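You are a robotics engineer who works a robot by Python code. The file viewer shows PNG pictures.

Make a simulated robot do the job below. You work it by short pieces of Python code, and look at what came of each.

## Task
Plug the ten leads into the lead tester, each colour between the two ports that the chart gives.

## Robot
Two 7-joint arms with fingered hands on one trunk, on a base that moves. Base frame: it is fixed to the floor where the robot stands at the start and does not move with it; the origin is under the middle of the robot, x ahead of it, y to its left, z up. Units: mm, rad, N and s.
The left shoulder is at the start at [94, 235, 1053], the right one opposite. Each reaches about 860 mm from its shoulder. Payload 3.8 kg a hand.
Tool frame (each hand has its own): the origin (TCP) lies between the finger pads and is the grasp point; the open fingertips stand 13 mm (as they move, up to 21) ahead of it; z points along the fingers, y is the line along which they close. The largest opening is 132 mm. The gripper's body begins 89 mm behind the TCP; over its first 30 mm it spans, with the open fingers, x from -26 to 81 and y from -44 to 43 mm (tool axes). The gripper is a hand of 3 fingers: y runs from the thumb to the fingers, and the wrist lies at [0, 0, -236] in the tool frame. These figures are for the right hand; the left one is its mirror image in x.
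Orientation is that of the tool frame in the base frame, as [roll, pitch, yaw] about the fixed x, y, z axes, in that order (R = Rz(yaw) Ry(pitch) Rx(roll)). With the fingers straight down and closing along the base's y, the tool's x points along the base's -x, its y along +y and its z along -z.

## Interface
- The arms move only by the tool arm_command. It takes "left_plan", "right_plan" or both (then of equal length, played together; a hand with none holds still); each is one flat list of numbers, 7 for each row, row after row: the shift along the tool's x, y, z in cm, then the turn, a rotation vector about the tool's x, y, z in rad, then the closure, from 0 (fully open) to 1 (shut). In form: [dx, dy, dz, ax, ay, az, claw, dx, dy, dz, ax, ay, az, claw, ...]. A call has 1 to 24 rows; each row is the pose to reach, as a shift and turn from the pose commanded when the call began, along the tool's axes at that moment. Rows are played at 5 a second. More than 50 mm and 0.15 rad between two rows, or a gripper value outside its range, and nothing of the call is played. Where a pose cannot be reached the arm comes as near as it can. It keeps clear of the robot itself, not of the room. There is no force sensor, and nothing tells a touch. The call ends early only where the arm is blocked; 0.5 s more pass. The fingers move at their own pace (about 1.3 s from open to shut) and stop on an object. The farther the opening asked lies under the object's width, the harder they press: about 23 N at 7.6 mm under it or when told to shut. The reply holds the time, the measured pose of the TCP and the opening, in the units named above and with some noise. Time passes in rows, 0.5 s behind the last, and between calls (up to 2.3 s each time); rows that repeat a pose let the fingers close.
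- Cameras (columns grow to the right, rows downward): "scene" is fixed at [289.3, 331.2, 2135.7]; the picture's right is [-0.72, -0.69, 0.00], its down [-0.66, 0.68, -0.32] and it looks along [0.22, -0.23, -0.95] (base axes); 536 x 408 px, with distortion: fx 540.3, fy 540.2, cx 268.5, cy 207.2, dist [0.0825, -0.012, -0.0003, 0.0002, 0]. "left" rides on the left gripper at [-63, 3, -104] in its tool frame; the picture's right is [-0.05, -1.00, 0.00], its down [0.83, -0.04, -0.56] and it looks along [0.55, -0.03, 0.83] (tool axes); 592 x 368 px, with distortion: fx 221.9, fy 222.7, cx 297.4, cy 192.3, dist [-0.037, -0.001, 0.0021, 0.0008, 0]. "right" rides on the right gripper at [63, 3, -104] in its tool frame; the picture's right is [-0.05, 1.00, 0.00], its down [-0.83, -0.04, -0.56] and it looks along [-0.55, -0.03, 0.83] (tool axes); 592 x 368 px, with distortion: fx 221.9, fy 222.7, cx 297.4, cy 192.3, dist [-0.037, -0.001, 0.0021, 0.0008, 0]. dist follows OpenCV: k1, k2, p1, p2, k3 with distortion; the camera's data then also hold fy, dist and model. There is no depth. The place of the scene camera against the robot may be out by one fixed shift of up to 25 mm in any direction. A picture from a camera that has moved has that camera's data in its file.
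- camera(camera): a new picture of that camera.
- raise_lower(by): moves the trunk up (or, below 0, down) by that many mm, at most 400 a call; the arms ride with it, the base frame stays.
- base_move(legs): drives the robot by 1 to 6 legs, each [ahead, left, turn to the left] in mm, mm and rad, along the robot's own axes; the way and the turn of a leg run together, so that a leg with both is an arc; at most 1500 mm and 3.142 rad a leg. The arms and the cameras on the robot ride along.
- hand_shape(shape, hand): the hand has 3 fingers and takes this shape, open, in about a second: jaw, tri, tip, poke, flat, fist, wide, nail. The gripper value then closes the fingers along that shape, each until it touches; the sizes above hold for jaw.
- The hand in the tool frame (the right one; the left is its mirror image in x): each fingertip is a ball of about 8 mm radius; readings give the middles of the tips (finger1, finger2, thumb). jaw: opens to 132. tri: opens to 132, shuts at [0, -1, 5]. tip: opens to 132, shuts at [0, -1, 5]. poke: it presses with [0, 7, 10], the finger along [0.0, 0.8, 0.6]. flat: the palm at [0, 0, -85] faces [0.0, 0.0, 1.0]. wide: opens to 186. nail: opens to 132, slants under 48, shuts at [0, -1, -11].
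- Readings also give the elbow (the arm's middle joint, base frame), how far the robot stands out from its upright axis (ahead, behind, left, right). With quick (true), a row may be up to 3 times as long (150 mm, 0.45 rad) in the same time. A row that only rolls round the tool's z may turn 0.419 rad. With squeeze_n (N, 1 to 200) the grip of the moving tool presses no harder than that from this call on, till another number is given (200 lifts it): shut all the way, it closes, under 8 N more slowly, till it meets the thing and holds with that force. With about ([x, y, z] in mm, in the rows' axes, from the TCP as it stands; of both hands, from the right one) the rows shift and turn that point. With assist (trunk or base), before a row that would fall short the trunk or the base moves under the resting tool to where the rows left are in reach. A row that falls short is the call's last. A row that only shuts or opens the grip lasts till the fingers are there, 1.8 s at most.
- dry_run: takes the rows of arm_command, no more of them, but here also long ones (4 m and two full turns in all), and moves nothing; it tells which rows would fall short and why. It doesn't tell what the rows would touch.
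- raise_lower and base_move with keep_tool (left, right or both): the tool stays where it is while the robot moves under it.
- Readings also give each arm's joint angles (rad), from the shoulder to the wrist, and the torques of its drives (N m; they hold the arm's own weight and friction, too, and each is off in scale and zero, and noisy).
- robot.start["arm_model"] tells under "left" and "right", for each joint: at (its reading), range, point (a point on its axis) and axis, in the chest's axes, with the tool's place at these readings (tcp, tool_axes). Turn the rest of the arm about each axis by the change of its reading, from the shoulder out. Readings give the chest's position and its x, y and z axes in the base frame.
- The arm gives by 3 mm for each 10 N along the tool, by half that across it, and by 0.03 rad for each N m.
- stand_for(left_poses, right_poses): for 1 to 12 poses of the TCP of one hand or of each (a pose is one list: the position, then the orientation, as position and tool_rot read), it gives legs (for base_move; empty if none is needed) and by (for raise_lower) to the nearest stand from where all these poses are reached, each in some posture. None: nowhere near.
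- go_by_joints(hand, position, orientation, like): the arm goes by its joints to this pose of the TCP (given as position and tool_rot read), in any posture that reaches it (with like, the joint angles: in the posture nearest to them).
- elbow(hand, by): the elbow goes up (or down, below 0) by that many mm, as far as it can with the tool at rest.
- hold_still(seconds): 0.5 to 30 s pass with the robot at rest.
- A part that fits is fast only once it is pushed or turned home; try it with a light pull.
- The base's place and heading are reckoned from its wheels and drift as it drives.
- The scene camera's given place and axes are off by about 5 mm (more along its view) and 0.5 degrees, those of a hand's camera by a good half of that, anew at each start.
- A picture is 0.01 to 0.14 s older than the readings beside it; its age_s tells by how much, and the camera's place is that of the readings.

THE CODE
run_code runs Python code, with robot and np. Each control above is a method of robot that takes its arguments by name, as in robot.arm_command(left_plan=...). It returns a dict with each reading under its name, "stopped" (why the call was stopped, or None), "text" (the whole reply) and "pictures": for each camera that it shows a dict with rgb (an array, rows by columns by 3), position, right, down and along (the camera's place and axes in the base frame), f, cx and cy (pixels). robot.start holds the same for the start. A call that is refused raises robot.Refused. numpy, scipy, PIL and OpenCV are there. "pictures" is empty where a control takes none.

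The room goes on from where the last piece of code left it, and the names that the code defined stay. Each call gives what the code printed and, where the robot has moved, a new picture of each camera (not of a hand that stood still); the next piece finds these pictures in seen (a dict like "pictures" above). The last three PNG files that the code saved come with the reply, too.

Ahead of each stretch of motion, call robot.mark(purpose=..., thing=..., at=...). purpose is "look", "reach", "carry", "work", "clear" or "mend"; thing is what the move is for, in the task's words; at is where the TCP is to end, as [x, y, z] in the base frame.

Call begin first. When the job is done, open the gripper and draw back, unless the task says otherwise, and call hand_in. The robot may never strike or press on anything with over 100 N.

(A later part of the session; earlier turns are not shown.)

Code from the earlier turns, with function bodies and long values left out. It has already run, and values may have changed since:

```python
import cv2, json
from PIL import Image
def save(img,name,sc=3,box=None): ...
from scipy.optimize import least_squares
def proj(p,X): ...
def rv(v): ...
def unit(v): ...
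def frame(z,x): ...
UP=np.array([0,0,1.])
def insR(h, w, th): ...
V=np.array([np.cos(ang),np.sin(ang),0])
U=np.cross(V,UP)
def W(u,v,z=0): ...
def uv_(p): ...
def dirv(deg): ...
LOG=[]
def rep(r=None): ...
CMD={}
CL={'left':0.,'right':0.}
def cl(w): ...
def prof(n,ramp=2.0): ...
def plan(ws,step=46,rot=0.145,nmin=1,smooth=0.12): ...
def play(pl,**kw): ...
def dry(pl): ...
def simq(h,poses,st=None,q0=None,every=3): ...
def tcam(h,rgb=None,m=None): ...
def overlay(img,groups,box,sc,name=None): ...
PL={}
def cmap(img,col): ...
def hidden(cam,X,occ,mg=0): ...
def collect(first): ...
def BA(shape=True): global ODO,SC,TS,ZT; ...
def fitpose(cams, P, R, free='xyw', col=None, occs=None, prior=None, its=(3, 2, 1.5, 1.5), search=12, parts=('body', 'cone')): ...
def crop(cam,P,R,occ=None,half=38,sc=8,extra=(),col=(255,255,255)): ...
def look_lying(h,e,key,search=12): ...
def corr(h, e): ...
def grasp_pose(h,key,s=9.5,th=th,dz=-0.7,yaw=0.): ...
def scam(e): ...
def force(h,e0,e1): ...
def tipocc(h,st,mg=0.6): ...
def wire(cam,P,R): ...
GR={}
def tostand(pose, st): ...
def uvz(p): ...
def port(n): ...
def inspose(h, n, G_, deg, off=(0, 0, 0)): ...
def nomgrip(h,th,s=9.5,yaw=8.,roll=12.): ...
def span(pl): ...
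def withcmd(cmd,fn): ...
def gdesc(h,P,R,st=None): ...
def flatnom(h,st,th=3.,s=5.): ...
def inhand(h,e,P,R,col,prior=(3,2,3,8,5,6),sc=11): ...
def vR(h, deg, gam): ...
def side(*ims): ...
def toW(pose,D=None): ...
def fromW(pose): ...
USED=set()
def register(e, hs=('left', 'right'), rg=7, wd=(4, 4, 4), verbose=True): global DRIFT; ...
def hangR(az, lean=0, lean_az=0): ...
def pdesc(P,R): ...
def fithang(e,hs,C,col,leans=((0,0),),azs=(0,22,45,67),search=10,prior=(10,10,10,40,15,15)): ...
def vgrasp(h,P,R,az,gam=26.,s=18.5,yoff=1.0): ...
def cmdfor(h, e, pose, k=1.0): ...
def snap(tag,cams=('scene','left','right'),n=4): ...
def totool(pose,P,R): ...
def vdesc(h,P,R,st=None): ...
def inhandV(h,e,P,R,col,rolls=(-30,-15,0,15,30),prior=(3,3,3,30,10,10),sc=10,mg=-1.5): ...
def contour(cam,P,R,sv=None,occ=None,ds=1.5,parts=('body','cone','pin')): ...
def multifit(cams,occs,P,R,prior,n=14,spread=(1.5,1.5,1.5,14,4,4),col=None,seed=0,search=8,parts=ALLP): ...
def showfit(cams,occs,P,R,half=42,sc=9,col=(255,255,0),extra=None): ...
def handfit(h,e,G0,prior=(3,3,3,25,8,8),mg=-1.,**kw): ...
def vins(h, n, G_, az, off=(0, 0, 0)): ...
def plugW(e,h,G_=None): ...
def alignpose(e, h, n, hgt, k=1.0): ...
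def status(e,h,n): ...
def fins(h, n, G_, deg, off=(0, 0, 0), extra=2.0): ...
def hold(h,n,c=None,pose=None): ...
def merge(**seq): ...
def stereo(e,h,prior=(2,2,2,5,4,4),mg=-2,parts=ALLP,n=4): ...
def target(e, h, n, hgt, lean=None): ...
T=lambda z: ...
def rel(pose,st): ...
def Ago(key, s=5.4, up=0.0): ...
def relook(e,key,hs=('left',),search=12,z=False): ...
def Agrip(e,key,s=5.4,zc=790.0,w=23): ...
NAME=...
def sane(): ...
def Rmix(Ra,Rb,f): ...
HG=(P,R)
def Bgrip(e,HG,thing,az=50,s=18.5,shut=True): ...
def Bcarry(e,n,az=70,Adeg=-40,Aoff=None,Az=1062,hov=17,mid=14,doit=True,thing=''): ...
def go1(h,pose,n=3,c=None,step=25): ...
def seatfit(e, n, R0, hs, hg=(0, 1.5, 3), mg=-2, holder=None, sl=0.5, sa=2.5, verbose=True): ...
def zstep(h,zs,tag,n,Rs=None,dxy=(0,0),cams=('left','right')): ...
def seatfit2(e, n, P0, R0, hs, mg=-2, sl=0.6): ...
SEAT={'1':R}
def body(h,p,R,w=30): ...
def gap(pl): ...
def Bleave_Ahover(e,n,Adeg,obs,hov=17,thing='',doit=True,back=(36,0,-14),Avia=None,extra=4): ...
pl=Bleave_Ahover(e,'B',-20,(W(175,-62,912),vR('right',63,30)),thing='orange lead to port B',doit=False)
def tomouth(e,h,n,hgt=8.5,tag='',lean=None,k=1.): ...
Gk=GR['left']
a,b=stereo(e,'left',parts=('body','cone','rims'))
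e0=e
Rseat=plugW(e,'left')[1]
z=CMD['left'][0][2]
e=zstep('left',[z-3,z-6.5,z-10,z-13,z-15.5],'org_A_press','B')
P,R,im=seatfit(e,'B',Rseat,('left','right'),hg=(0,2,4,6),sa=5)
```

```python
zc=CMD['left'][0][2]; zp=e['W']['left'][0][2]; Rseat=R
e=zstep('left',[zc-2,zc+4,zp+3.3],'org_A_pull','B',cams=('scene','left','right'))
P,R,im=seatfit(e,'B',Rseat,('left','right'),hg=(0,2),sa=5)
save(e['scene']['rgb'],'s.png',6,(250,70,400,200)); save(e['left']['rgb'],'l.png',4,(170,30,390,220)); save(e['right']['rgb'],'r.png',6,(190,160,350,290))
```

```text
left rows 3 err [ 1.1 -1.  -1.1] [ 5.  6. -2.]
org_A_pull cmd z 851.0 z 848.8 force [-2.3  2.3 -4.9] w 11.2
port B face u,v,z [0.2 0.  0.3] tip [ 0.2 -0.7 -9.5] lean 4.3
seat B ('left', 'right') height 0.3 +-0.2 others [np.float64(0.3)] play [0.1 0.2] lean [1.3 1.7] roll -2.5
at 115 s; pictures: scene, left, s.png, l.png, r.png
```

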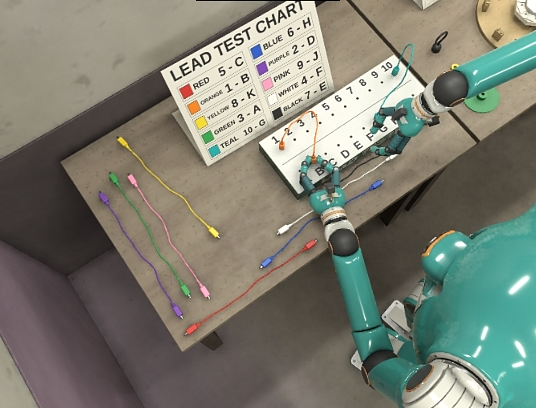

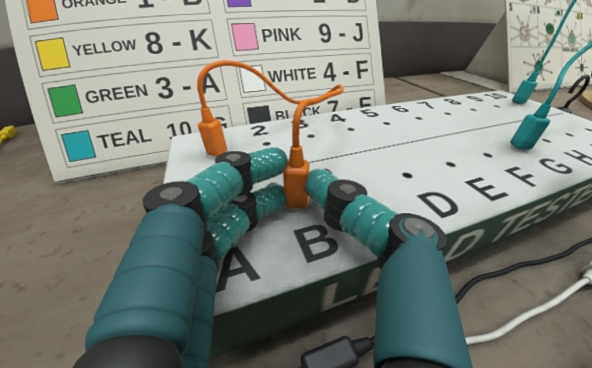

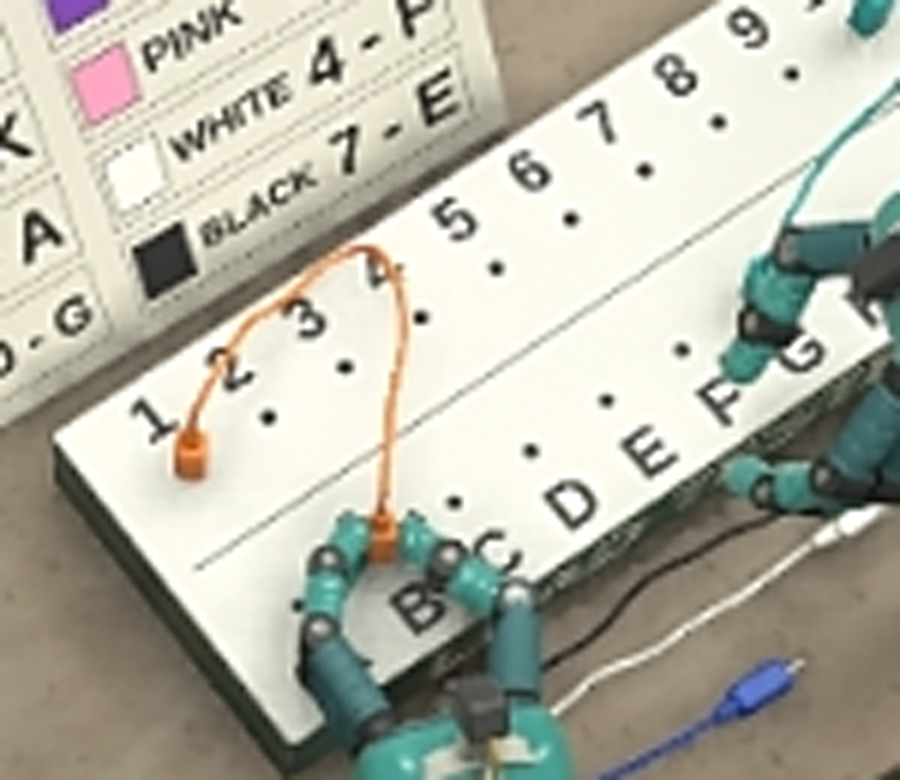

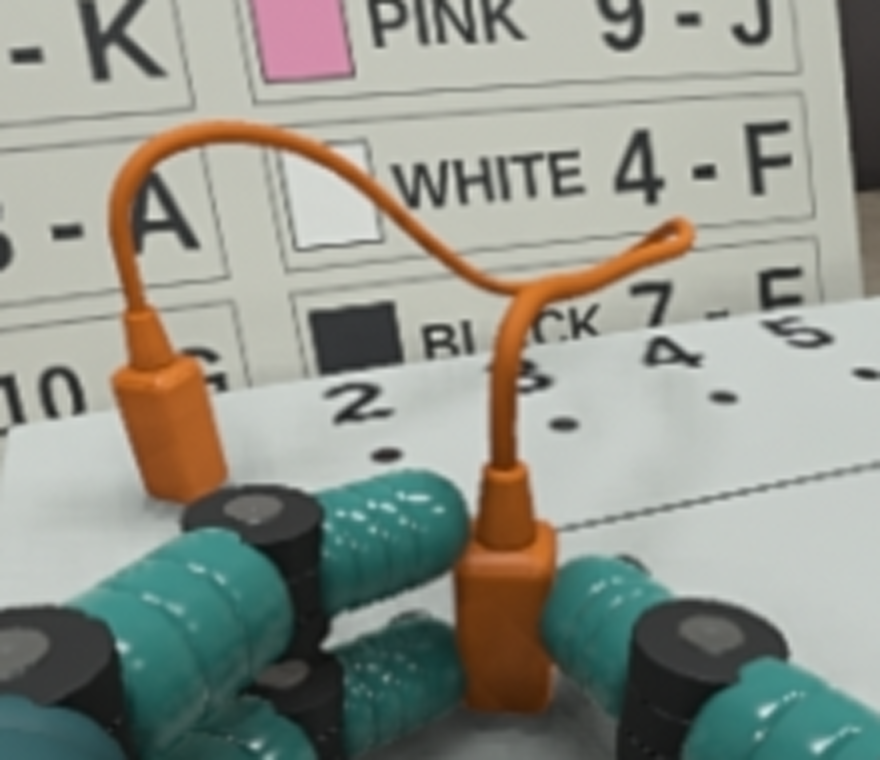

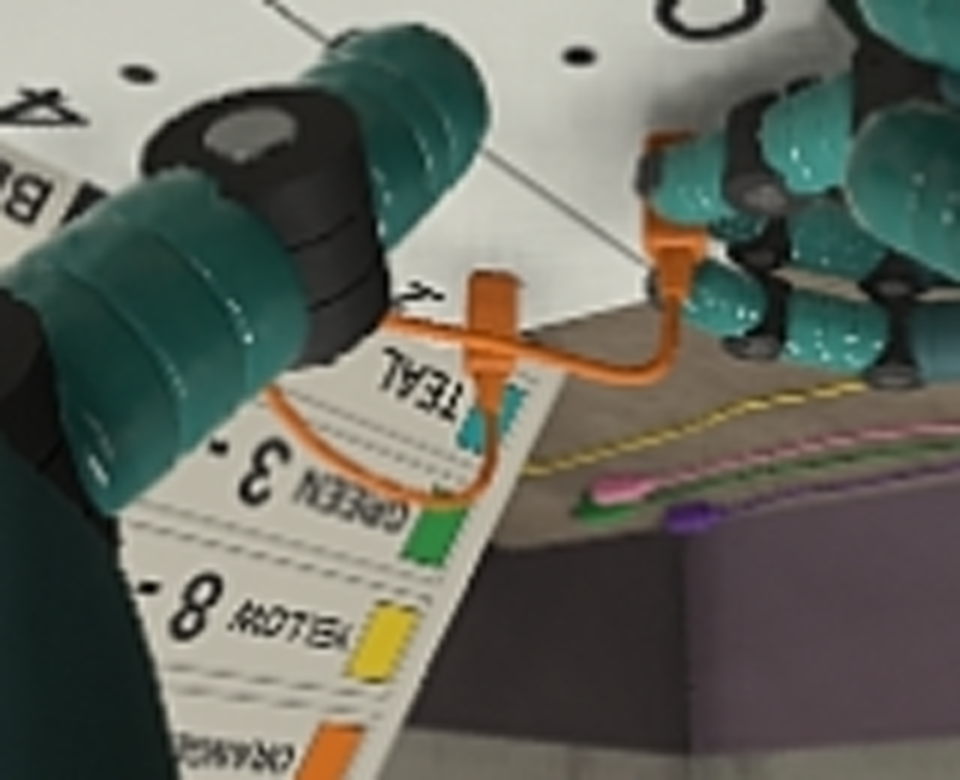

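```python
USED.add('B'); SEAT['B']=R
def Aleave(e,key,up=45,w=27,via=None,doit=True,backd=45,wopen=28,right=None,step=44,rise=10):
    p,Rc=CMD['left']; p=p+[0,0,-2.5]; first=[(p,Rc,1.),(p,Rc,cl(wopen))]
    g=fromW(Ago(key,up=up)); CLs=CL['left']; CL['left']=cl(wopen)
    p1=p+Rc@[0,0,-backd]+[0,0,rise]
    ws=[(p1,Rc,cl(wopen))]
    if via is None: via=[(.45,p1*.55+g[0]*.45+[0,0,75])]
    ws+=[(q,Rmix(Rc,g[1],f),cl(wopen)) for f,q in via]+[(g[0]+[0,0,35],g[1],cl(w)),(g[0],g[1],cl(w))]
    ra=withcmd({'left':(p,Rc)},lambda:plan({'left':ws},step=step,smooth=.08))['left']; CL['left']=CLs
    pl={'left':first+ra}
    if right is not None: pl=merge(left=pl['left'],right=hold('right',5)+plan({'right':right},nmin=6)['right']); simq('right',pl['right'],every=6)
    print('gap',gap(pl).min()); simq('left',pl['left'],every=3)
    print([uvz(x[0]).round().tolist() for x in pl['left']])
    if dry(pl) and doit:
        robot.mark(purpose='reach',thing=NAME[key.split('_')[0]]+' lead',at=[float(x) for x in g[0]-[0,0,up]])
        play(pl); rep()
    return pl
pl=Aleave(e,'purp_n',via=[(.12,W(-30,-90,900)),(.6,W(-270,-120,915))],doit=False)
```

```text
gap 91.0
   left 0 [ 0.39 -0.   -0.49  1.71  0.04 -0.36  1.51] 0.000 [-148. -499.  832.]
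   left 3 [ 0.3   0.05 -0.5   1.9   0.05 -0.47  1.51] 0.000 [-160. -533.  827.]
   left 6 [ 0.31  0.17 -0.32  2.33  0.2  -1.18  1.58] 0.000 [-205. -534.  831.]
   left 9 [ 0.55  0.36  0.01  2.28  0.53 -1.76  1.65] 0.000 [-281. -465.  867.]
   left 12 [ 0.76  0.6   0.09  1.89  0.71 -2.01  1.61] 0.000 [-352. -420.  932.]
   left 15 [ 1.02  0.77 -0.11  1.22  0.71 -1.98  1.43] 0.000 [-385. -373. 1011.]
   left 17 [ 1.03  0.75 -0.14  1.13  0.69 -1.91  1.4 ] 0.000 [-381. -370. 1009.]
[[32.0, 0.0, 849.0], [32.0, 0.0, 849.0], [28.0, -9.0, 852.0], [15.0, -37.0, 864.0], [-10.0, -68.0, 883.0], [-42.0, -89.0, 898.0], [-83.0, -97.0, 903.0], [-126.0, -102.0, 906.0], [-169.0, -107.0, 909.0], [-212.0, -113.0, 911.0], [-255.0, -117.0, 913.0], [-297.0, -117.0, 909.0], [-338.0, -113.0, 901.0], [-379.0, -108.0, 892.0], [-420.0, -104.0, 884.0], [-453.0, -100.0, 868.0], [-461.0, -99.0, 848.0], [-462.0, -99.0, 840.0]]
dry 18 rows: every row is in reach
at 115 s; pictures: scene
```

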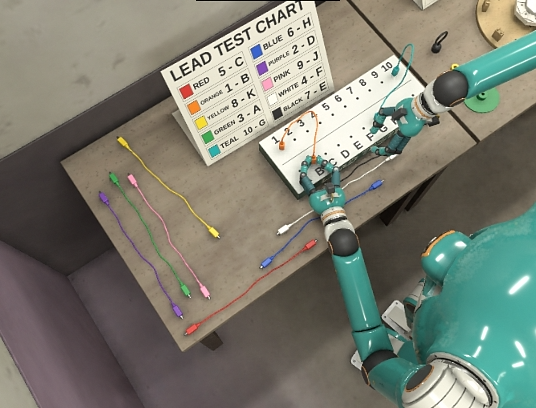

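```python
pl=Aleave(e,'purp_n',via=[(.12,W(-30,-90,900)),(.52,W(-270,-115,905))])
e=snap('purp_pre'); register(e)
im=relook(e,'purp_n'); Image.fromarray(im).save('a.png')
for n in ('1','B'): seatfit(e,n,SEAT[n],('right',))
```

```text
gap 91.0
   left 0 [ 0.39 -0.   -0.49  1.71  0.04 -0.36  1.51] 0.000 [-148. -499.  832.]
   left 3 [ 0.3   0.05 -0.5   1.9   0.05 -0.47  1.51] 0.000 [-159. -532.  827.]
   left 6 [ 0.29  0.19 -0.33  2.32  0.21 -1.12  1.58] 0.000 [-208. -541.  830.]
   left 9 [ 0.47  0.4  -0.    2.29  0.56 -1.58  1.62] 0.000 [-290. -493.  863.]
   left 12 [ 0.68  0.6   0.11  1.97  0.73 -1.88  1.6 ] 0.000 [-351. -444.  918.]
   left 15 [ 0.94  0.74 -0.02  1.42  0.71 -2.    1.47] 0.000 [-381. -388.  989.]
   left 18 [ 1.02  0.74 -0.11  1.13  0.65 -1.93  1.38] 0.000 [-377. -368. 1005.]
[[32.0, 0.0, 849.0], [32.0, 0.0, 849.0], [28.0, -9.0, 852.0], [15.0, -37.0, 864.0], [-9.0, -67.0, 883.0], [-41.0, -87.0, 897.0], [-82.0, -95.0, 901.0], [-126.0, -100.0, 902.0], [-169.0, -105.0, 903.0], [-213.0, -109.0, 904.0], [-256.0, -113.0, 904.0], [-293.0, -113.0, 901.0], [-327.0, -110.0, 896.0], [-361.0, -107.0, 891.0], [-395.0, -105.0, 886.0], [-428.0, -102.0, 880.0], [-454.0, -100.0, 866.0], [-461.0, -99.0, 848.0], [-462.0, -99.0, 840.0]]
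dry 19 rows: every row is in reach
left rows 19 err [ 2.1 -0.4  0.7] [-5.  1.  0.]
left uvz [-462.1  -96.9  840.9] w 26.6 q [ 1.08  0.88 -0.4   1.1   0.94 -1.8   1.49] elb [-403. -378. 1038.]
right uvz [173.1 -62.2 912.6] w 34.3 q [ 1.27  1.55 -1.16  2.28  1.38 -0.84 -1.29] elb [ 553. -217. 1186.]
base uv [  89. -538.] hd 15.1 chest [70.6, -99.5, 1155.1] out [660.0, 280.0, 509.0, 602.0]
drift [-2.53 -2.78 -1.58]
  left [] corr [-0.  0. -0. -0. -0. -0.] res [0.]
  right ['4', '5', '6', '8', 'A', 'C', 'D', 'E', 'F'] corr [-0.  -0.  -0.1  0.8  1.5  0.3] res [0.1 0.1 0.1 0.1 0.1 0.1 0.  0.1 0.1]
purp_n [-457.4 -117.8] 179.5 {'rms': 0.68, 'n': 110, 'sd': array([0.13, 0.1 , 0.16])} in tool [17.  -4.2 54.1]
seat 1 ('right',) height 0.6 +-0.7 others [np.float64(0.6), np.float64(0.6)] play [-0.  -0.1] lean [-0.3  0.3] roll -0.0
seat B ('right',) height 0.2 +-0.7 others [np.float64(0.2), np.float64(0.2)] play [0.1 0.2] lean [1.3 2.6] roll 0.1
at 120 s; pictures: scene, left, a.png
```

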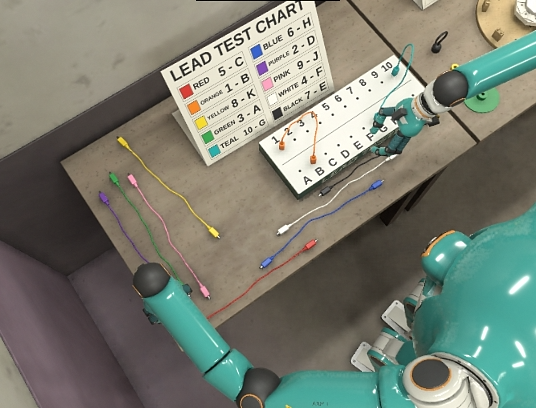

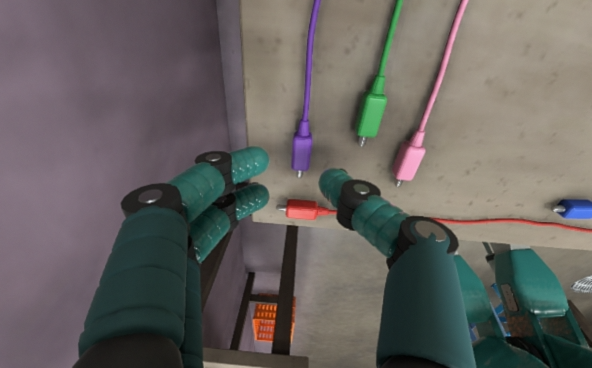

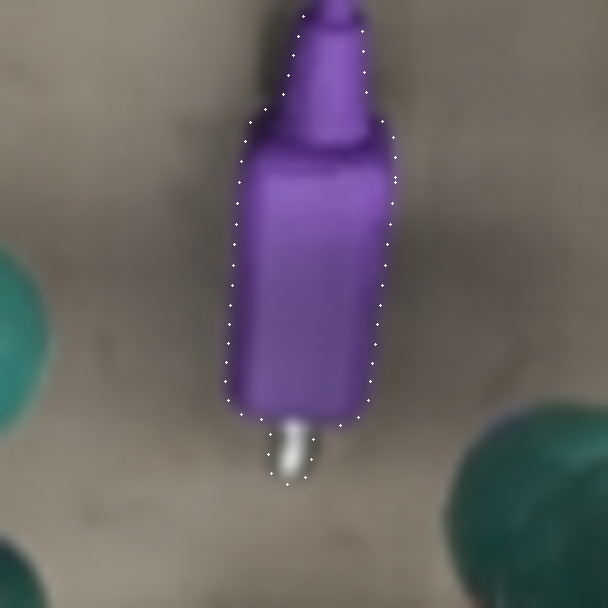

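```python
def Acheck(tag,e0):
    e=snap(tag); register(e,verbose=False)
    print('force',force('left',e0,e).round(1))
    GR['left'],im=handfit('left',e,flatnom('left',e['st']),mg=-2,prior=(3,2,2,8,5,5),spread=(1,1,1,3,2,2),n=6)
    print(gdesc('left',*GR['left'],e['st']),GR['left'][0].round(1), e['st']['left_fingertips'])
    Image.fromarray(im).save('a.png'); return e
e0=e
r=Agrip(e,'purp_n'); rep()
e=Acheck('purp_grip',e0)
sc_=scam(e); print({k:uv_(PL[k]).round().tolist() for k in PL})
```

```text
left rows 5 err [ 2.3 -2.   5.7] [-6. -3. -4.]
left uvz [-459.2  -98.6  795.7] w 12.3 q [ 1.02  0.84 -0.41  1.06  0.91 -1.7   1.45] elb [-395. -381. 1019.]
right uvz [176.5 -63.7 912.2] w 34.3 q [ 1.27  1.54 -1.16  2.28  1.37 -0.84 -1.29] elb [ 552. -217. 1187.]
base uv [  89. -539.] hd 15.1 chest [68.3, -103.5, 1155.4] out [656.0, 280.0, 502.0, 602.0]
force [-0.9 -3.2  9.9]
left gam -86.8 side 1.1 | f1 [-29.8 -12.7   2. ] f2 [ -6.5 -13.5   4.8] th [-19.1  15.2   3.5] | tip [28.1  0.8  9.4] {'rms': 0.71, 'n': 170, 'sd': array([0.34, 0.07, 0.45, 0.61, 0.35, 0.12]), 'score': [0.59, 0.59, 0.59, 0.59], 'tipspread': array([0. , 0.5, 0.6, 0.6])}
tilt 3.2 yaw -1.1 roll 3.5 | f1 [-29.8 -12.7   2. ] f2 [ -6.5 -13.5   4.8] th [-19.1  15.2   3.5] | tip [28.1  0.8  9.4] [18.4  0.6  8.9] [[-11.6, 12.8, 6.0], [11.8, 14.3, 4.5], [-0.2, -14.7, 3.4]]
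{'teal_n': [-236.0, -95.0], 'teal_f': [-201.0, 120.0], 'yel_n': [-271.0, -10.0], 'yel_f': [-335.0, 380.0], 'pink_n': [-378.0, -118.0], 'pink_f': [-369.0, 271.0], 'green_n': [-415.0, -85.0], 'green_f': [-407.0, 302.0], 'purp_n': [-457.0, -118.0], 'purp_f': [-457.0, 269.0], 'red_l': [-468.0, -161.0], 'red_r': [-79.0, -161.0], 'blue_l': [-225.0, -134.0], 'blue_r': [162.0, -132.0], 'white_l': [-138.0, -88.0], 'white_r': [252.0, -93.0], 'black_l': [14.0, -67.0], 'black_r': [411.0, -73.0], 'org_l': [19.0, -160.0], 'org_r': [406.0, -165.0]}
at 121 s; pictures: scene, left, a.png
```

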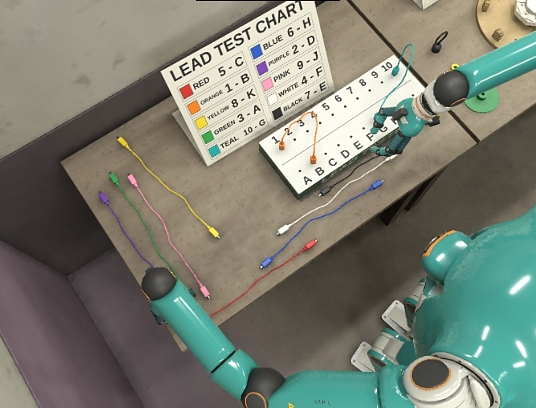

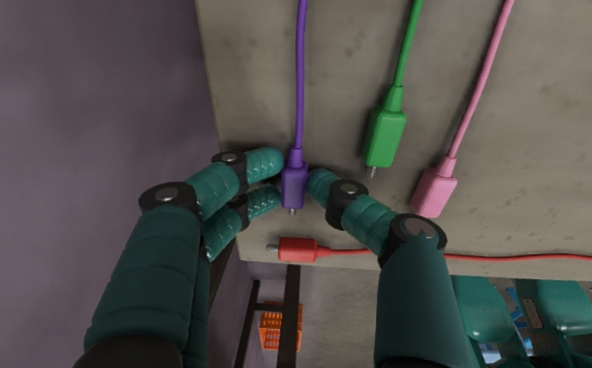

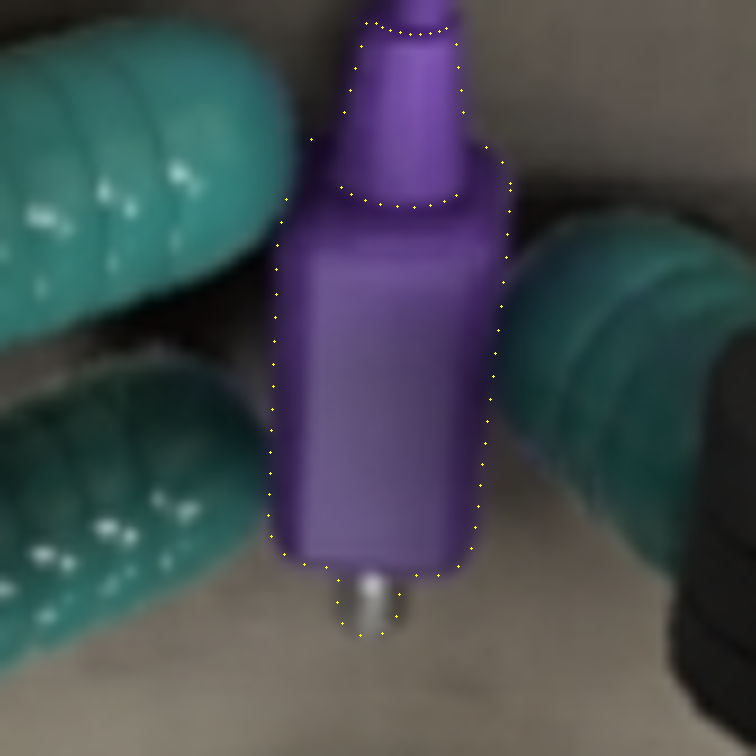

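```python
def planr(ws,r0=2.,r1=4.5,**kw):
    global prof
    old=prof
    def pf(n):
        t=np.arange(n)+.5; v=np.minimum(1,np.minimum(t/r0,(n-t)/r1)); return np.cumsum(v)/v.sum()
    prof=pf
    try: return plan(ws,**kw)
    finally: prof=old
p0,R0c=CMD['left']
Rend=insR('left',dirv(-42),np.radians(8)); Rmid=insR('left',dirv(-5),np.radians(22))
wl=[(p0+[0,0,26],R0c),(W(-461,-70,930),Rmix(R0c,Rmid,.4)),(W(-461,-45,1090),Rmid),(W(-420,-55,1150),insR('left',dirv(-18),np.radians(10))),(W(-250,-82,1158),Rend),(W(22,-92,1152),Rend)]
wr=[(W(135,-88,895),vR('right',66,26),cl(36))]
ra=planr({'left':wl},step=44,smooth=.1)['left']; rb=plan({'right':wr},nmin=6)['right']
pl=merge(left=ra,right=hold('right',len(ra)-8)+rb)
print(len(ra),gap(pl).min()); simq('left',pl['left']); simq('right',pl['right'],every=30)
print([uvz(x[0]).round().tolist() for x in pl['left']])
dry(pl)
```

```text
26 139.0
   left 0 [ 1.01  0.86 -0.4   1.09  0.91 -1.7   1.45] 0.000 [-394. -387. 1020.]
   left 3 [ 0.91  0.98 -0.21  1.4   1.01 -1.65  1.52] 0.000 [-423. -428. 1031.]
   left 6 [ 0.76  1.04  0.04  1.62  1.1  -1.45  1.52] 0.000 [-437. -471. 1026.]
   left 9 [ 0.66  0.99  0.26  1.73  1.16 -1.22  1.44] 0.000 [-433. -493. 1005.]
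   left 12 [ 0.65  0.91  0.4   1.77  1.39 -1.11  1.23] 0.000 [-422. -488.  987.]
   left 15 [ 0.69  0.83  0.37  1.89  1.59 -1.16  1.16] 0.000 [-407. -470.  973.]
   left 18 [ 0.74  0.75  0.19  2.12  1.49 -1.11  1.34] 0.000 [-386. -444.  959.]
   left 21 [ 0.87  0.61 -0.11  2.32  1.05 -1.09  1.72] 0.000 [-345. -392.  952.]
   left 24 [ 0.96  0.46 -0.3   2.36  0.78 -1.16  1.88] 0.000 [-299. -354.  948.]
   left 25 [ 0.97  0.45 -0.31  2.36  0.76 -1.17  1.88] 0.000 [-295. -351.  947.]
   right 0 [ 1.27  1.54 -1.16  2.27  1.37 -0.84 -1.28] 0.000 [ 554. -216. 1185.]
   right 25 [ 1.32  1.37 -1.19  2.29  1.27 -0.98 -1.16] 0.000 [ 520. -181. 1160.]
[[-461.0, -100.0, 799.0], [-461.0, -96.0, 825.0], [-461.0, -89.0, 857.0], [-461.0, -82.0, 887.0], [-461.0, -75.0, 917.0], [-461.0, -68.0, 946.0], [-461.0, -63.0, 974.0], [-461.0, -59.0, 1002.0], [-461.0, -55.0, 1030.0], [-459.0, -51.0, 1057.0], [-454.0, -49.0, 1085.0], [-443.0, -50.0, 1110.0], [-423.0, -54.0, 1131.0], [-393.0, -59.0, 1145.0], [-356.0, -65.0, 1152.0], [-314.0, -72.0, 1155.0], [-271.0, -77.0, 1156.0], [-228.0, -81.0, 1157.0], [-185.0, -84.0, 1156.0], [-142.0, -86.0, 1156.0], [-98.0, -88.0, 1155.0], [-55.0, -89.0, 1154.0], [-21.0, -90.0, 1153.0], [3.0, -91.0, 1152.0], [17.0, -92.0, 1152.0], [22.0, -92.0, 1152.0]]
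dry 26 rows: every row is in reach
at 121 s; pictures: scene
```

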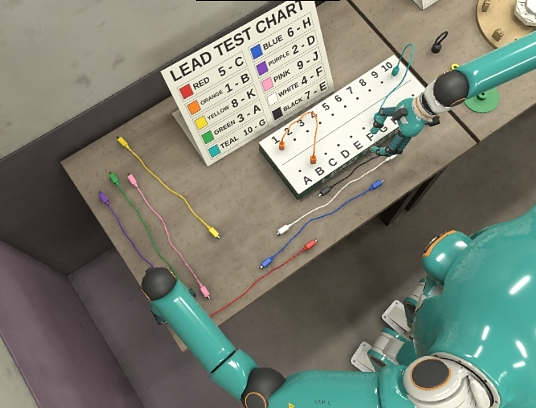

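```python
Rmid=insR('left',dirv(-5),np.radians(28))
wl=[(p0+[0,0,26],R0c),(W(-461,-70,930),Rmix(R0c,Rmid,.4)),(W(-461,-45,1095),Rmid),(W(-420,-55,1150),insR('left',dirv(-16),np.radians(17))),(W(-250,-82,1158),insR('left',dirv(-38),np.radians(8))),(W(22,-92,1152),Rend)]
ra=planr({'left':wl},step=48,rot=.148,smooth=.1)['left']
pl=merge(left=ra,right=hold('right',len(ra)-8)+rb); print(len(ra))
if len(ra)<=24 and dry(pl):
    robot.mark(purpose='carry',thing='purple lead',at=[float(x) for x in wl[-1][0]])
    play(pl); rep()
```

```text
23
dry 23 rows: every row is in reach
left rows 23 err [-0.6  0.5  0.1] [ 1.  0. -3.]
right rows 23 err [0.5 1.9 0.6] [0. 4. 3.]
left uvz [  21.6  -92.7 1152.1] w 11.0 q [ 0.96  0.41 -0.29  2.37  0.76 -1.21  1.85] elb [-288. -351.  941.]
right uvz [133.1 -87.9 895.6] w 34.3 q [ 1.32  1.38 -1.18  2.29  1.28 -0.98 -1.16] elb [ 518. -180. 1162.]
base uv [  89. -538.] hd 15.1 chest [70.3, -100.1, 1155.7] out [477.0, 280.0, 384.0, 574.0]
at 126 s; pictures: scene, right, left
```

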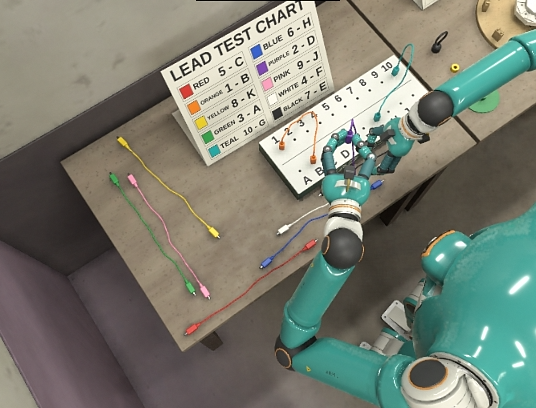

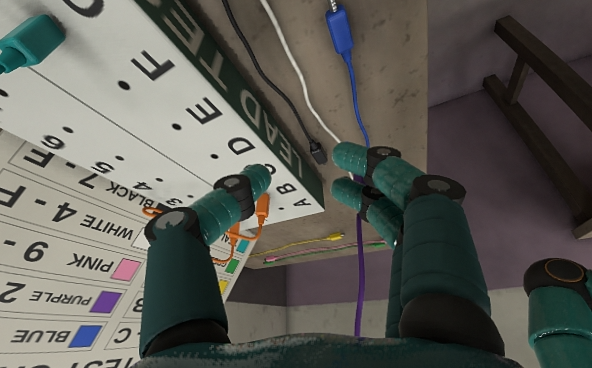

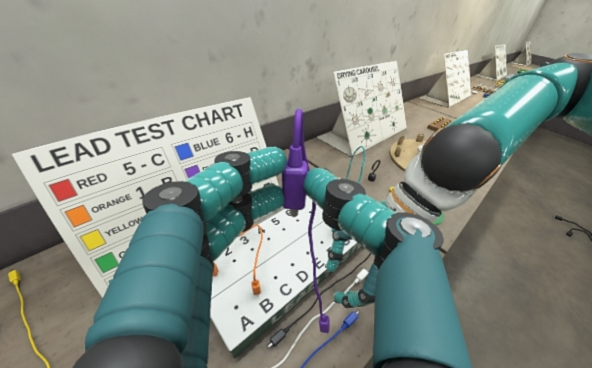

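```python
def findhang(e,col,hs=('left','right'),zr=(-312,-255),rad=110,guess=None):
    # grid search for the hanging plug's middle: colour response of a plug-sized patch in each camera
    pa,Ra=e['W']['left']; c0=pa+45*unit(np.r_[Ra[:2,2],0]) if guess is None else guess
    g=np.arange(-rad,rad+1,3.); X=np.array([[c0[0]+a,c0[1]+b,pa[2]+z] for a in g for b in g for z in np.arange(zr[0],zr[1],3.)]); tot=np.zeros(len(X))
    for h in hs:
        cam=e['cam'][h]; m=cmap(cam['rgb'],col).astype(np.float32); d=np.linalg.norm(np.r_[c0[:2],pa[2]-280]-cam['position']); rp=7*222/d
        m=cv2.GaussianBlur(m,(0,0),rp*.6); ok=((X-cam['position'])@cam['along'])>30
        for dz in (-8,0,8):
            q=proj(cam,X+[0,0,dz]); tot+=ok*cv2.remap(m,q[:,0].astype(np.float32).reshape(-1,len(g)),q[:,1].astype(np.float32).reshape(-1,len(g)),cv2.INTER_LINEAR).ravel()
    i=tot.argmax(); print('hang guess',uvz(X[i]).round(),'score %.2f'%(tot[i]/3/len(hs))); return X[i]
def lookhang(tag,col,C=None,azs=(0,22,45,67),hs=('right','left')):
    global HG
    e=snap(tag); register(e,verbose=False)
    if C is None: C=findhang(e,col)
    P,R,im=fithang(e,hs,C,col,azs=azs,search=6); HG=(P,R); Image.fromarray(im).save('a.png'); return e
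e=lookhang('purp_hang','purp')
```

```text
hang guess [ 58. -72. 871.] score 0.80
face [ 59.8 -72.5 856.1] lean 2.3 to 176, face az 41.0 {'rms': 0.5, 'n': 126, 'sd': array([0.19, 0.11, 0.16, 0.99, 0.47, 0.33])}
at 129 s; pictures: a.png
```

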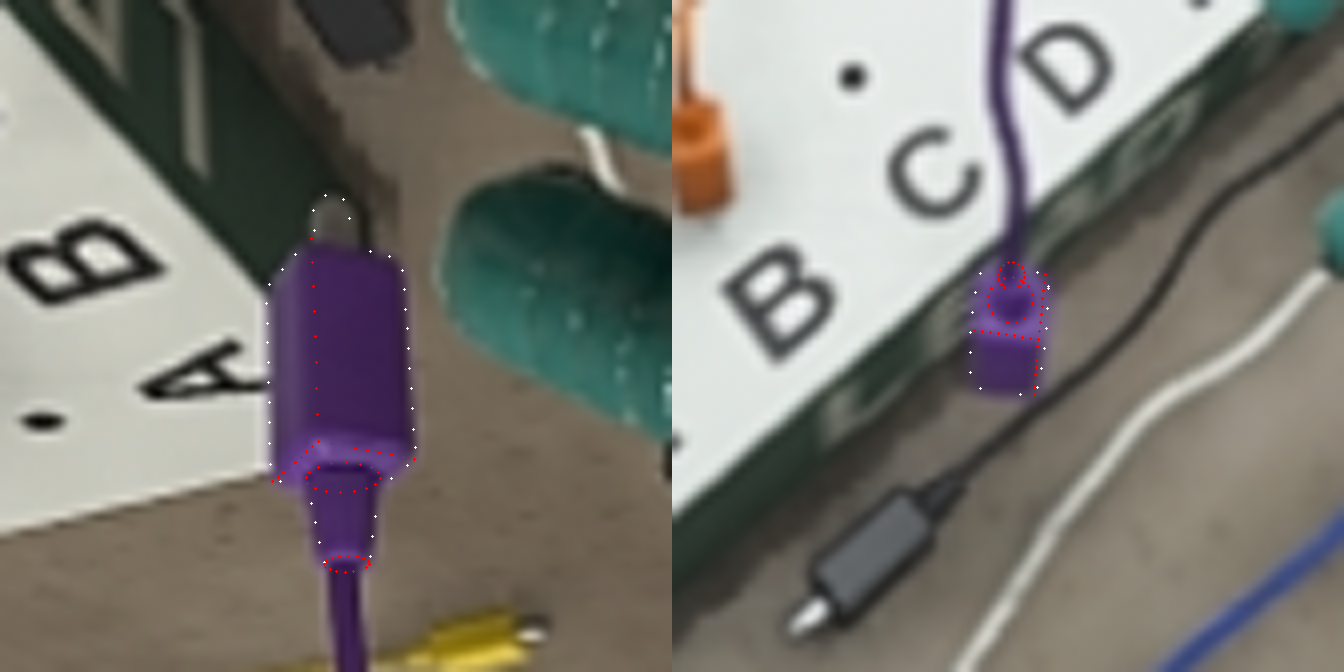

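```python
Hprev=HG
e=lookhang('purp_hang2','purp',C=HG[0]-14*HG[1][:,0],azs=(30,41,52)); print('moved',np.linalg.norm(HG[0]-Hprev[0]).round(1))
```

```text
face [ 57.8 -69.9 855.6] lean 2.3 to -178, face az 44.0 {'rms': 0.5, 'n': 125, 'sd': array([0.2 , 0.1 , 0.19, 0.9 , 0.58, 0.32])}
moved 3.4
at 130 s; pictures: a.png
```

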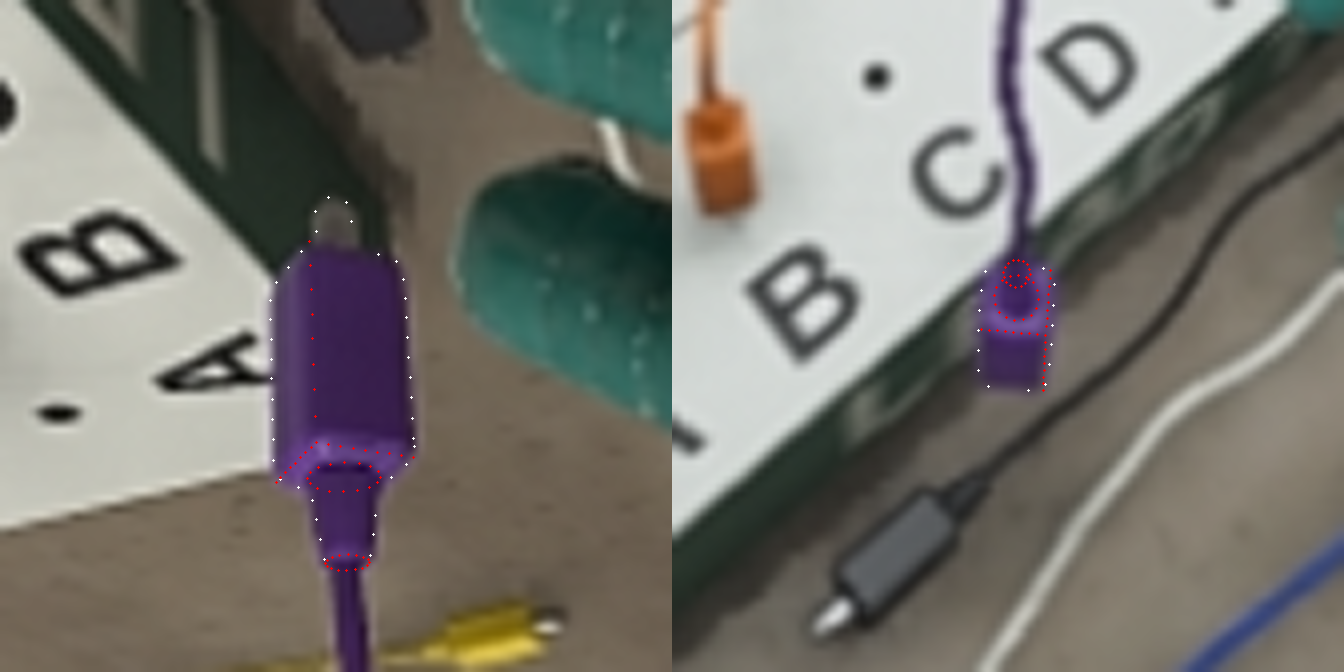

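```python
def vgrasp2(P,R,az=65,pre=25.,gam=23.,s=17.5,c=(-1.2,1.8,5.)):
    a=R[:,0]; ns=[rv(-a*np.radians(pre))@n for n in (R[:,1],-R[:,1],R[:,2],-R[:,2])]; w=max(ns,key=lambda n:n@dirv(az)); g=np.radians(gam)
    z=np.cos(g)*a+np.sin(g)*w; x=np.sin(g)*a-np.cos(g)*w; Rt=frame(z,x)
    print('grasp az %.0f'%np.degrees(np.arctan2(-w@U,w@V)))
    return P-s*a-Rt@np.array(c),Rt
def Bgrip(e,HG,thing,doit=True,**kw):
    pc,Rc=cmdfor('right',e,vgrasp2(*HG,**kw))
    pl=plan({'right':[(pc+Rc@[34,0,-19],Rc,cl(33)),(pc,Rc,cl(24))]},step=26,nmin=4,smooth=.2)
    pl['right']+=[(pc,Rc,cl(22)),(pc,Rc,1.0),(pc,Rc,1.0)]
    print([(x[1].T@(HG[0]-17*HG[1][:,0]-x[0])).round().tolist() for x in pl['right']]); simq('right',pl['right'],every=3)
    if doit and dry(pl):
        robot.mark(purpose='reach',thing=thing,at=[float(x) for x in pc])
        return play(pl,squeeze_n=22)
def Vfit(e,G0,n=10,rolls=(0,),show=True):
    out=[]
    for rl in rolls:
        cam=tcam('right',e['right']['rgb']); occ=[(c,r-2) for c,r in tipocc('right',e['st'])]
        P,R,inf=multifit([cam],[occ],G0[0],G0[1]@rv([np.radians(rl),0,0]),np.array((3,3,3,15,8,8.)),n=n,spread=(1.3,1.3,1.3,7,4,4)); out.append((inf['score'][0],P,R,inf))
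    s,P,R,inf=max(out,key=lambda o:o[0]); print('mono',vdesc('right',P,R,e['st']),inf); GR['right']=(P,R)
    return showfit([cam],[occ],P,R)
Hprev=HG
e=lookhang('purp_hang3','purp',C=HG[0]-14*HG[1][:,0],azs=(33,44,55)); mv=np.linalg.norm(HG[0]-Hprev[0]); print('moved',mv.round(1))
if mv<1.5:
    Bgrip(e,HG,'purple lead, free plug'); rep()
```

```text
face [ 57.7 -69.9 855.6] lean 2.2 to 173, face az 44.1 {'rms': 0.49, 'n': 124, 'sd': array([0.21, 0.1 , 0.19, 0.91, 0.58, 0.32])}
moved 0.1
grasp az 69
[[-57.0, 13.0, 50.0], [-47.0, 8.0, 38.0], [-32.0, 4.0, 23.0], [-14.0, 3.0, 12.0], [-3.0, 3.0, 6.0], [1.0, 3.0, 4.0], [1.0, 3.0, 4.0], [1.0, 3.0, 4.0], [1.0, 3.0, 4.0]]
   right 0 [ 1.32  1.36 -1.18  2.28  1.28 -0.99 -1.17] 0.000 [ 514. -178. 1158.]
   right 3 [ 1.4   1.14 -1.22  2.09  1.32 -1.07 -1.21] 0.000 [ 456. -140. 1135.]
   right 6 [ 1.41  1.09 -1.22  2.05  1.32 -1.08 -1.21] 0.000 [ 441. -133. 1130.]
   right 8 [ 1.41  1.09 -1.22  2.05  1.32 -1.08 -1.21] 0.000 [ 441. -133. 1130.]
dry 9 rows: every row is in reach
right rows 9 err [-1.   1.8  1. ] [-1. -2.  1.]
left uvz [  21.6  -92.5 1152. ] w 11.1 q [ 0.95  0.41 -0.29  2.36  0.76 -1.2   1.85] elb [-287. -350.  938.]
right uvz [ 58.2 -67.5 877.1] w 4.6 q [ 1.42  1.08 -1.24  2.04  1.31 -1.08 -1.2 ] elb [ 438. -134. 1134.]
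base uv [  89. -538.] hd 15.1 chest [68.6, -101.7, 1156.9] out [506.0, 280.0, 385.0, 508.0]
at 133 s; pictures: scene, right, a.png
```

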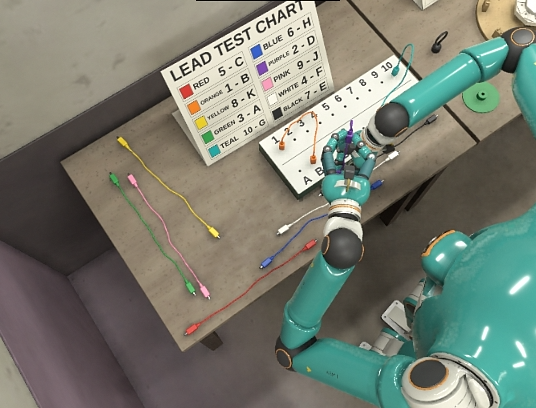

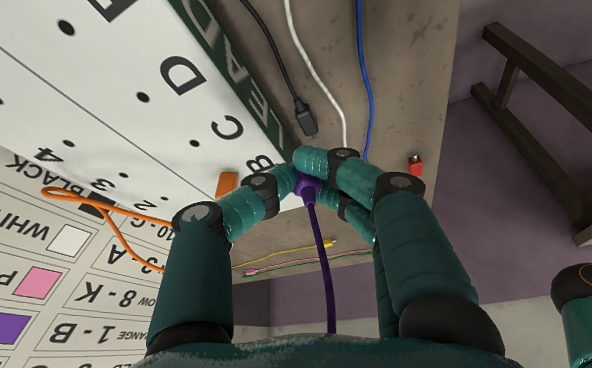

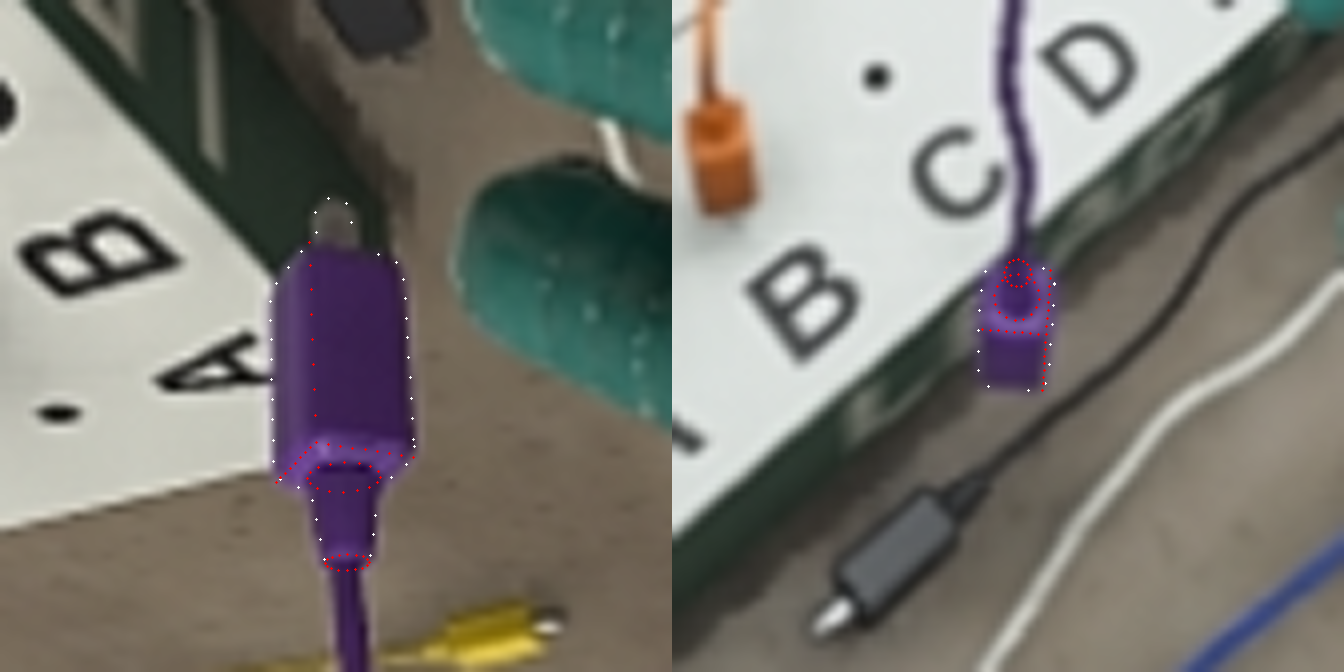

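```python
from scipy.interpolate import CubicSpline
from scipy.ndimage import distance_transform_edt, map_coordinates
CAB={}
def cablefit(col,n1,n2,cams,flops=(-80,-50,-20,10,40,70),init=None,L=310.,nk=11):
    A_=port(n1)+[0,0,38]; B_=port(n2)+[0,0,38]; ch=B_-A_; d=np.linalg.norm(ch); s=unit(np.cross(ch,UP)); 
    if s@V<0: s=-s
    DT=[]
    for c in cams:
        m=cmap(c['rgb'],col)>.35; DT.append(distance_transform_edt(~m))
    t=np.linspace(0,1,nk+2); ts=np.linspace(0,1,64); best=None
    Bm=CubicSpline(t,np.eye(nk+2))(ts)
    def curve(x): return Bm@np.r_[[A_],x.reshape(-1,3),[B_]]
    def f(x,sig):
        X=curve(x); dl=np.linalg.norm(np.diff(X,axis=0),axis=1); r=[(dl-L/63)*1.2,np.diff(X,2,axis=0).ravel()*.5,(unit(X[2]-X[0])-UP)*4,(unit(X[-3]-X[-1])-UP)*4,np.minimum(0,X[:,2]-782)]
        for c,D in zip(cams,DT):
            q=proj(c,X); dd=map_coordinates(D,[q[:,1],q[:,0]],order=1,mode='nearest'); r.append(np.sqrt(np.log1p((dd/sig)**2)))
        return np.concatenate(r)
    inits=[]
    if init is not None: inits.append(init[np.linspace(0,len(init)-1,nk+2).round().astype(int)][1:-1])
    for fl in flops:
        u=np.cos(np.radians(fl))*UP+np.sin(np.radians(fl))*s; tt=t[1:-1,None]; hh=np.sqrt(max(L*L-d*d,1))*.4
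        inits.append(A_+ch*(1-np.cos(np.pi*tt))/2+u*hh*np.sin(np.pi*tt)+UP*25*np.sin(np.pi*tt)**.3*abs(np.sin(np.radians(fl))))
    for x in inits:
        x=x.ravel()
        for sig in (8,3,1.5): so=least_squares(f,x,args=(sig,),max_nfev=25); x=so.x
        if best is None or so.cost<best[0]: best=(so.cost,curve(x))
    X=best[1]; CAB[col]=X; print(col,'cost %.0f'%best[0],[uvz(p).round().astype(int).tolist() for p in X[::7]]); return X
def cabshow(cams,boxes,scs,cols=None):
    return side(*[overlay(c['rgb'],[(proj(c,CAB[k]),(255,0,255)) for k in (cols or CAB)],b,s) for c,b,s in zip(cams,boxes,scs)])
e=snap('purp_B_grip'); register(e,verbose=False)
im=Vfit(e,totool(e['W']['right'],*HG),rolls=(0,-10,10)); print(e['st']['right_fingertips']); Image.fromarray(im).save('a.png')
ep=L_=[x for x in LOG if x['tag']=='org_A_pull'][0]; e2=[x for x in LOG if x['tag']=='purp_hang3'][0]
cams=[scam(e2),e['cam']['right'],e2['cam']['left'],ep['cam']['left']]
X=cablefit('org','1','B',cams)
Image.fromarray(cabshow(cams,[(250,70,400,200),(20,130,300,300),(190,190,330,320),(170,30,390,220)],[3,2,3,2])).save('b.png')
```

```text
mono gam 17.2 side -4.2 | f1 [-11.9  -0.9  -8.8] f2 [-16.4  13.3  12.1] th [-13.  -12.4   6.4] | tip [ 9.9  0.6 25.6] {'rms': 0.68, 'n': 105, 'sd': array([0.62, 0.2 , 0.65, 0.84, 0.27, 0.17]), 'score': [0.63, 0.62, 0.61, 0.6], 'tipspread': array([0. , 0.3, 0.4, 1.3])}
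[[11.9, 3.6, 2.4], [-12.1, 12.1, 5.8], [0.1, -11.4, 3.8]]
org cost 132 [[-4, 86, 868], [15, 95, 893], [45, 107, 880], [71, 113, 857], [98, 125, 846], [115, 105, 859], [102, 78, 871], [79, 52, 875], [55, 28, 882], [38, 5, 868]]
at 133 s; pictures: a.png, b.png
```

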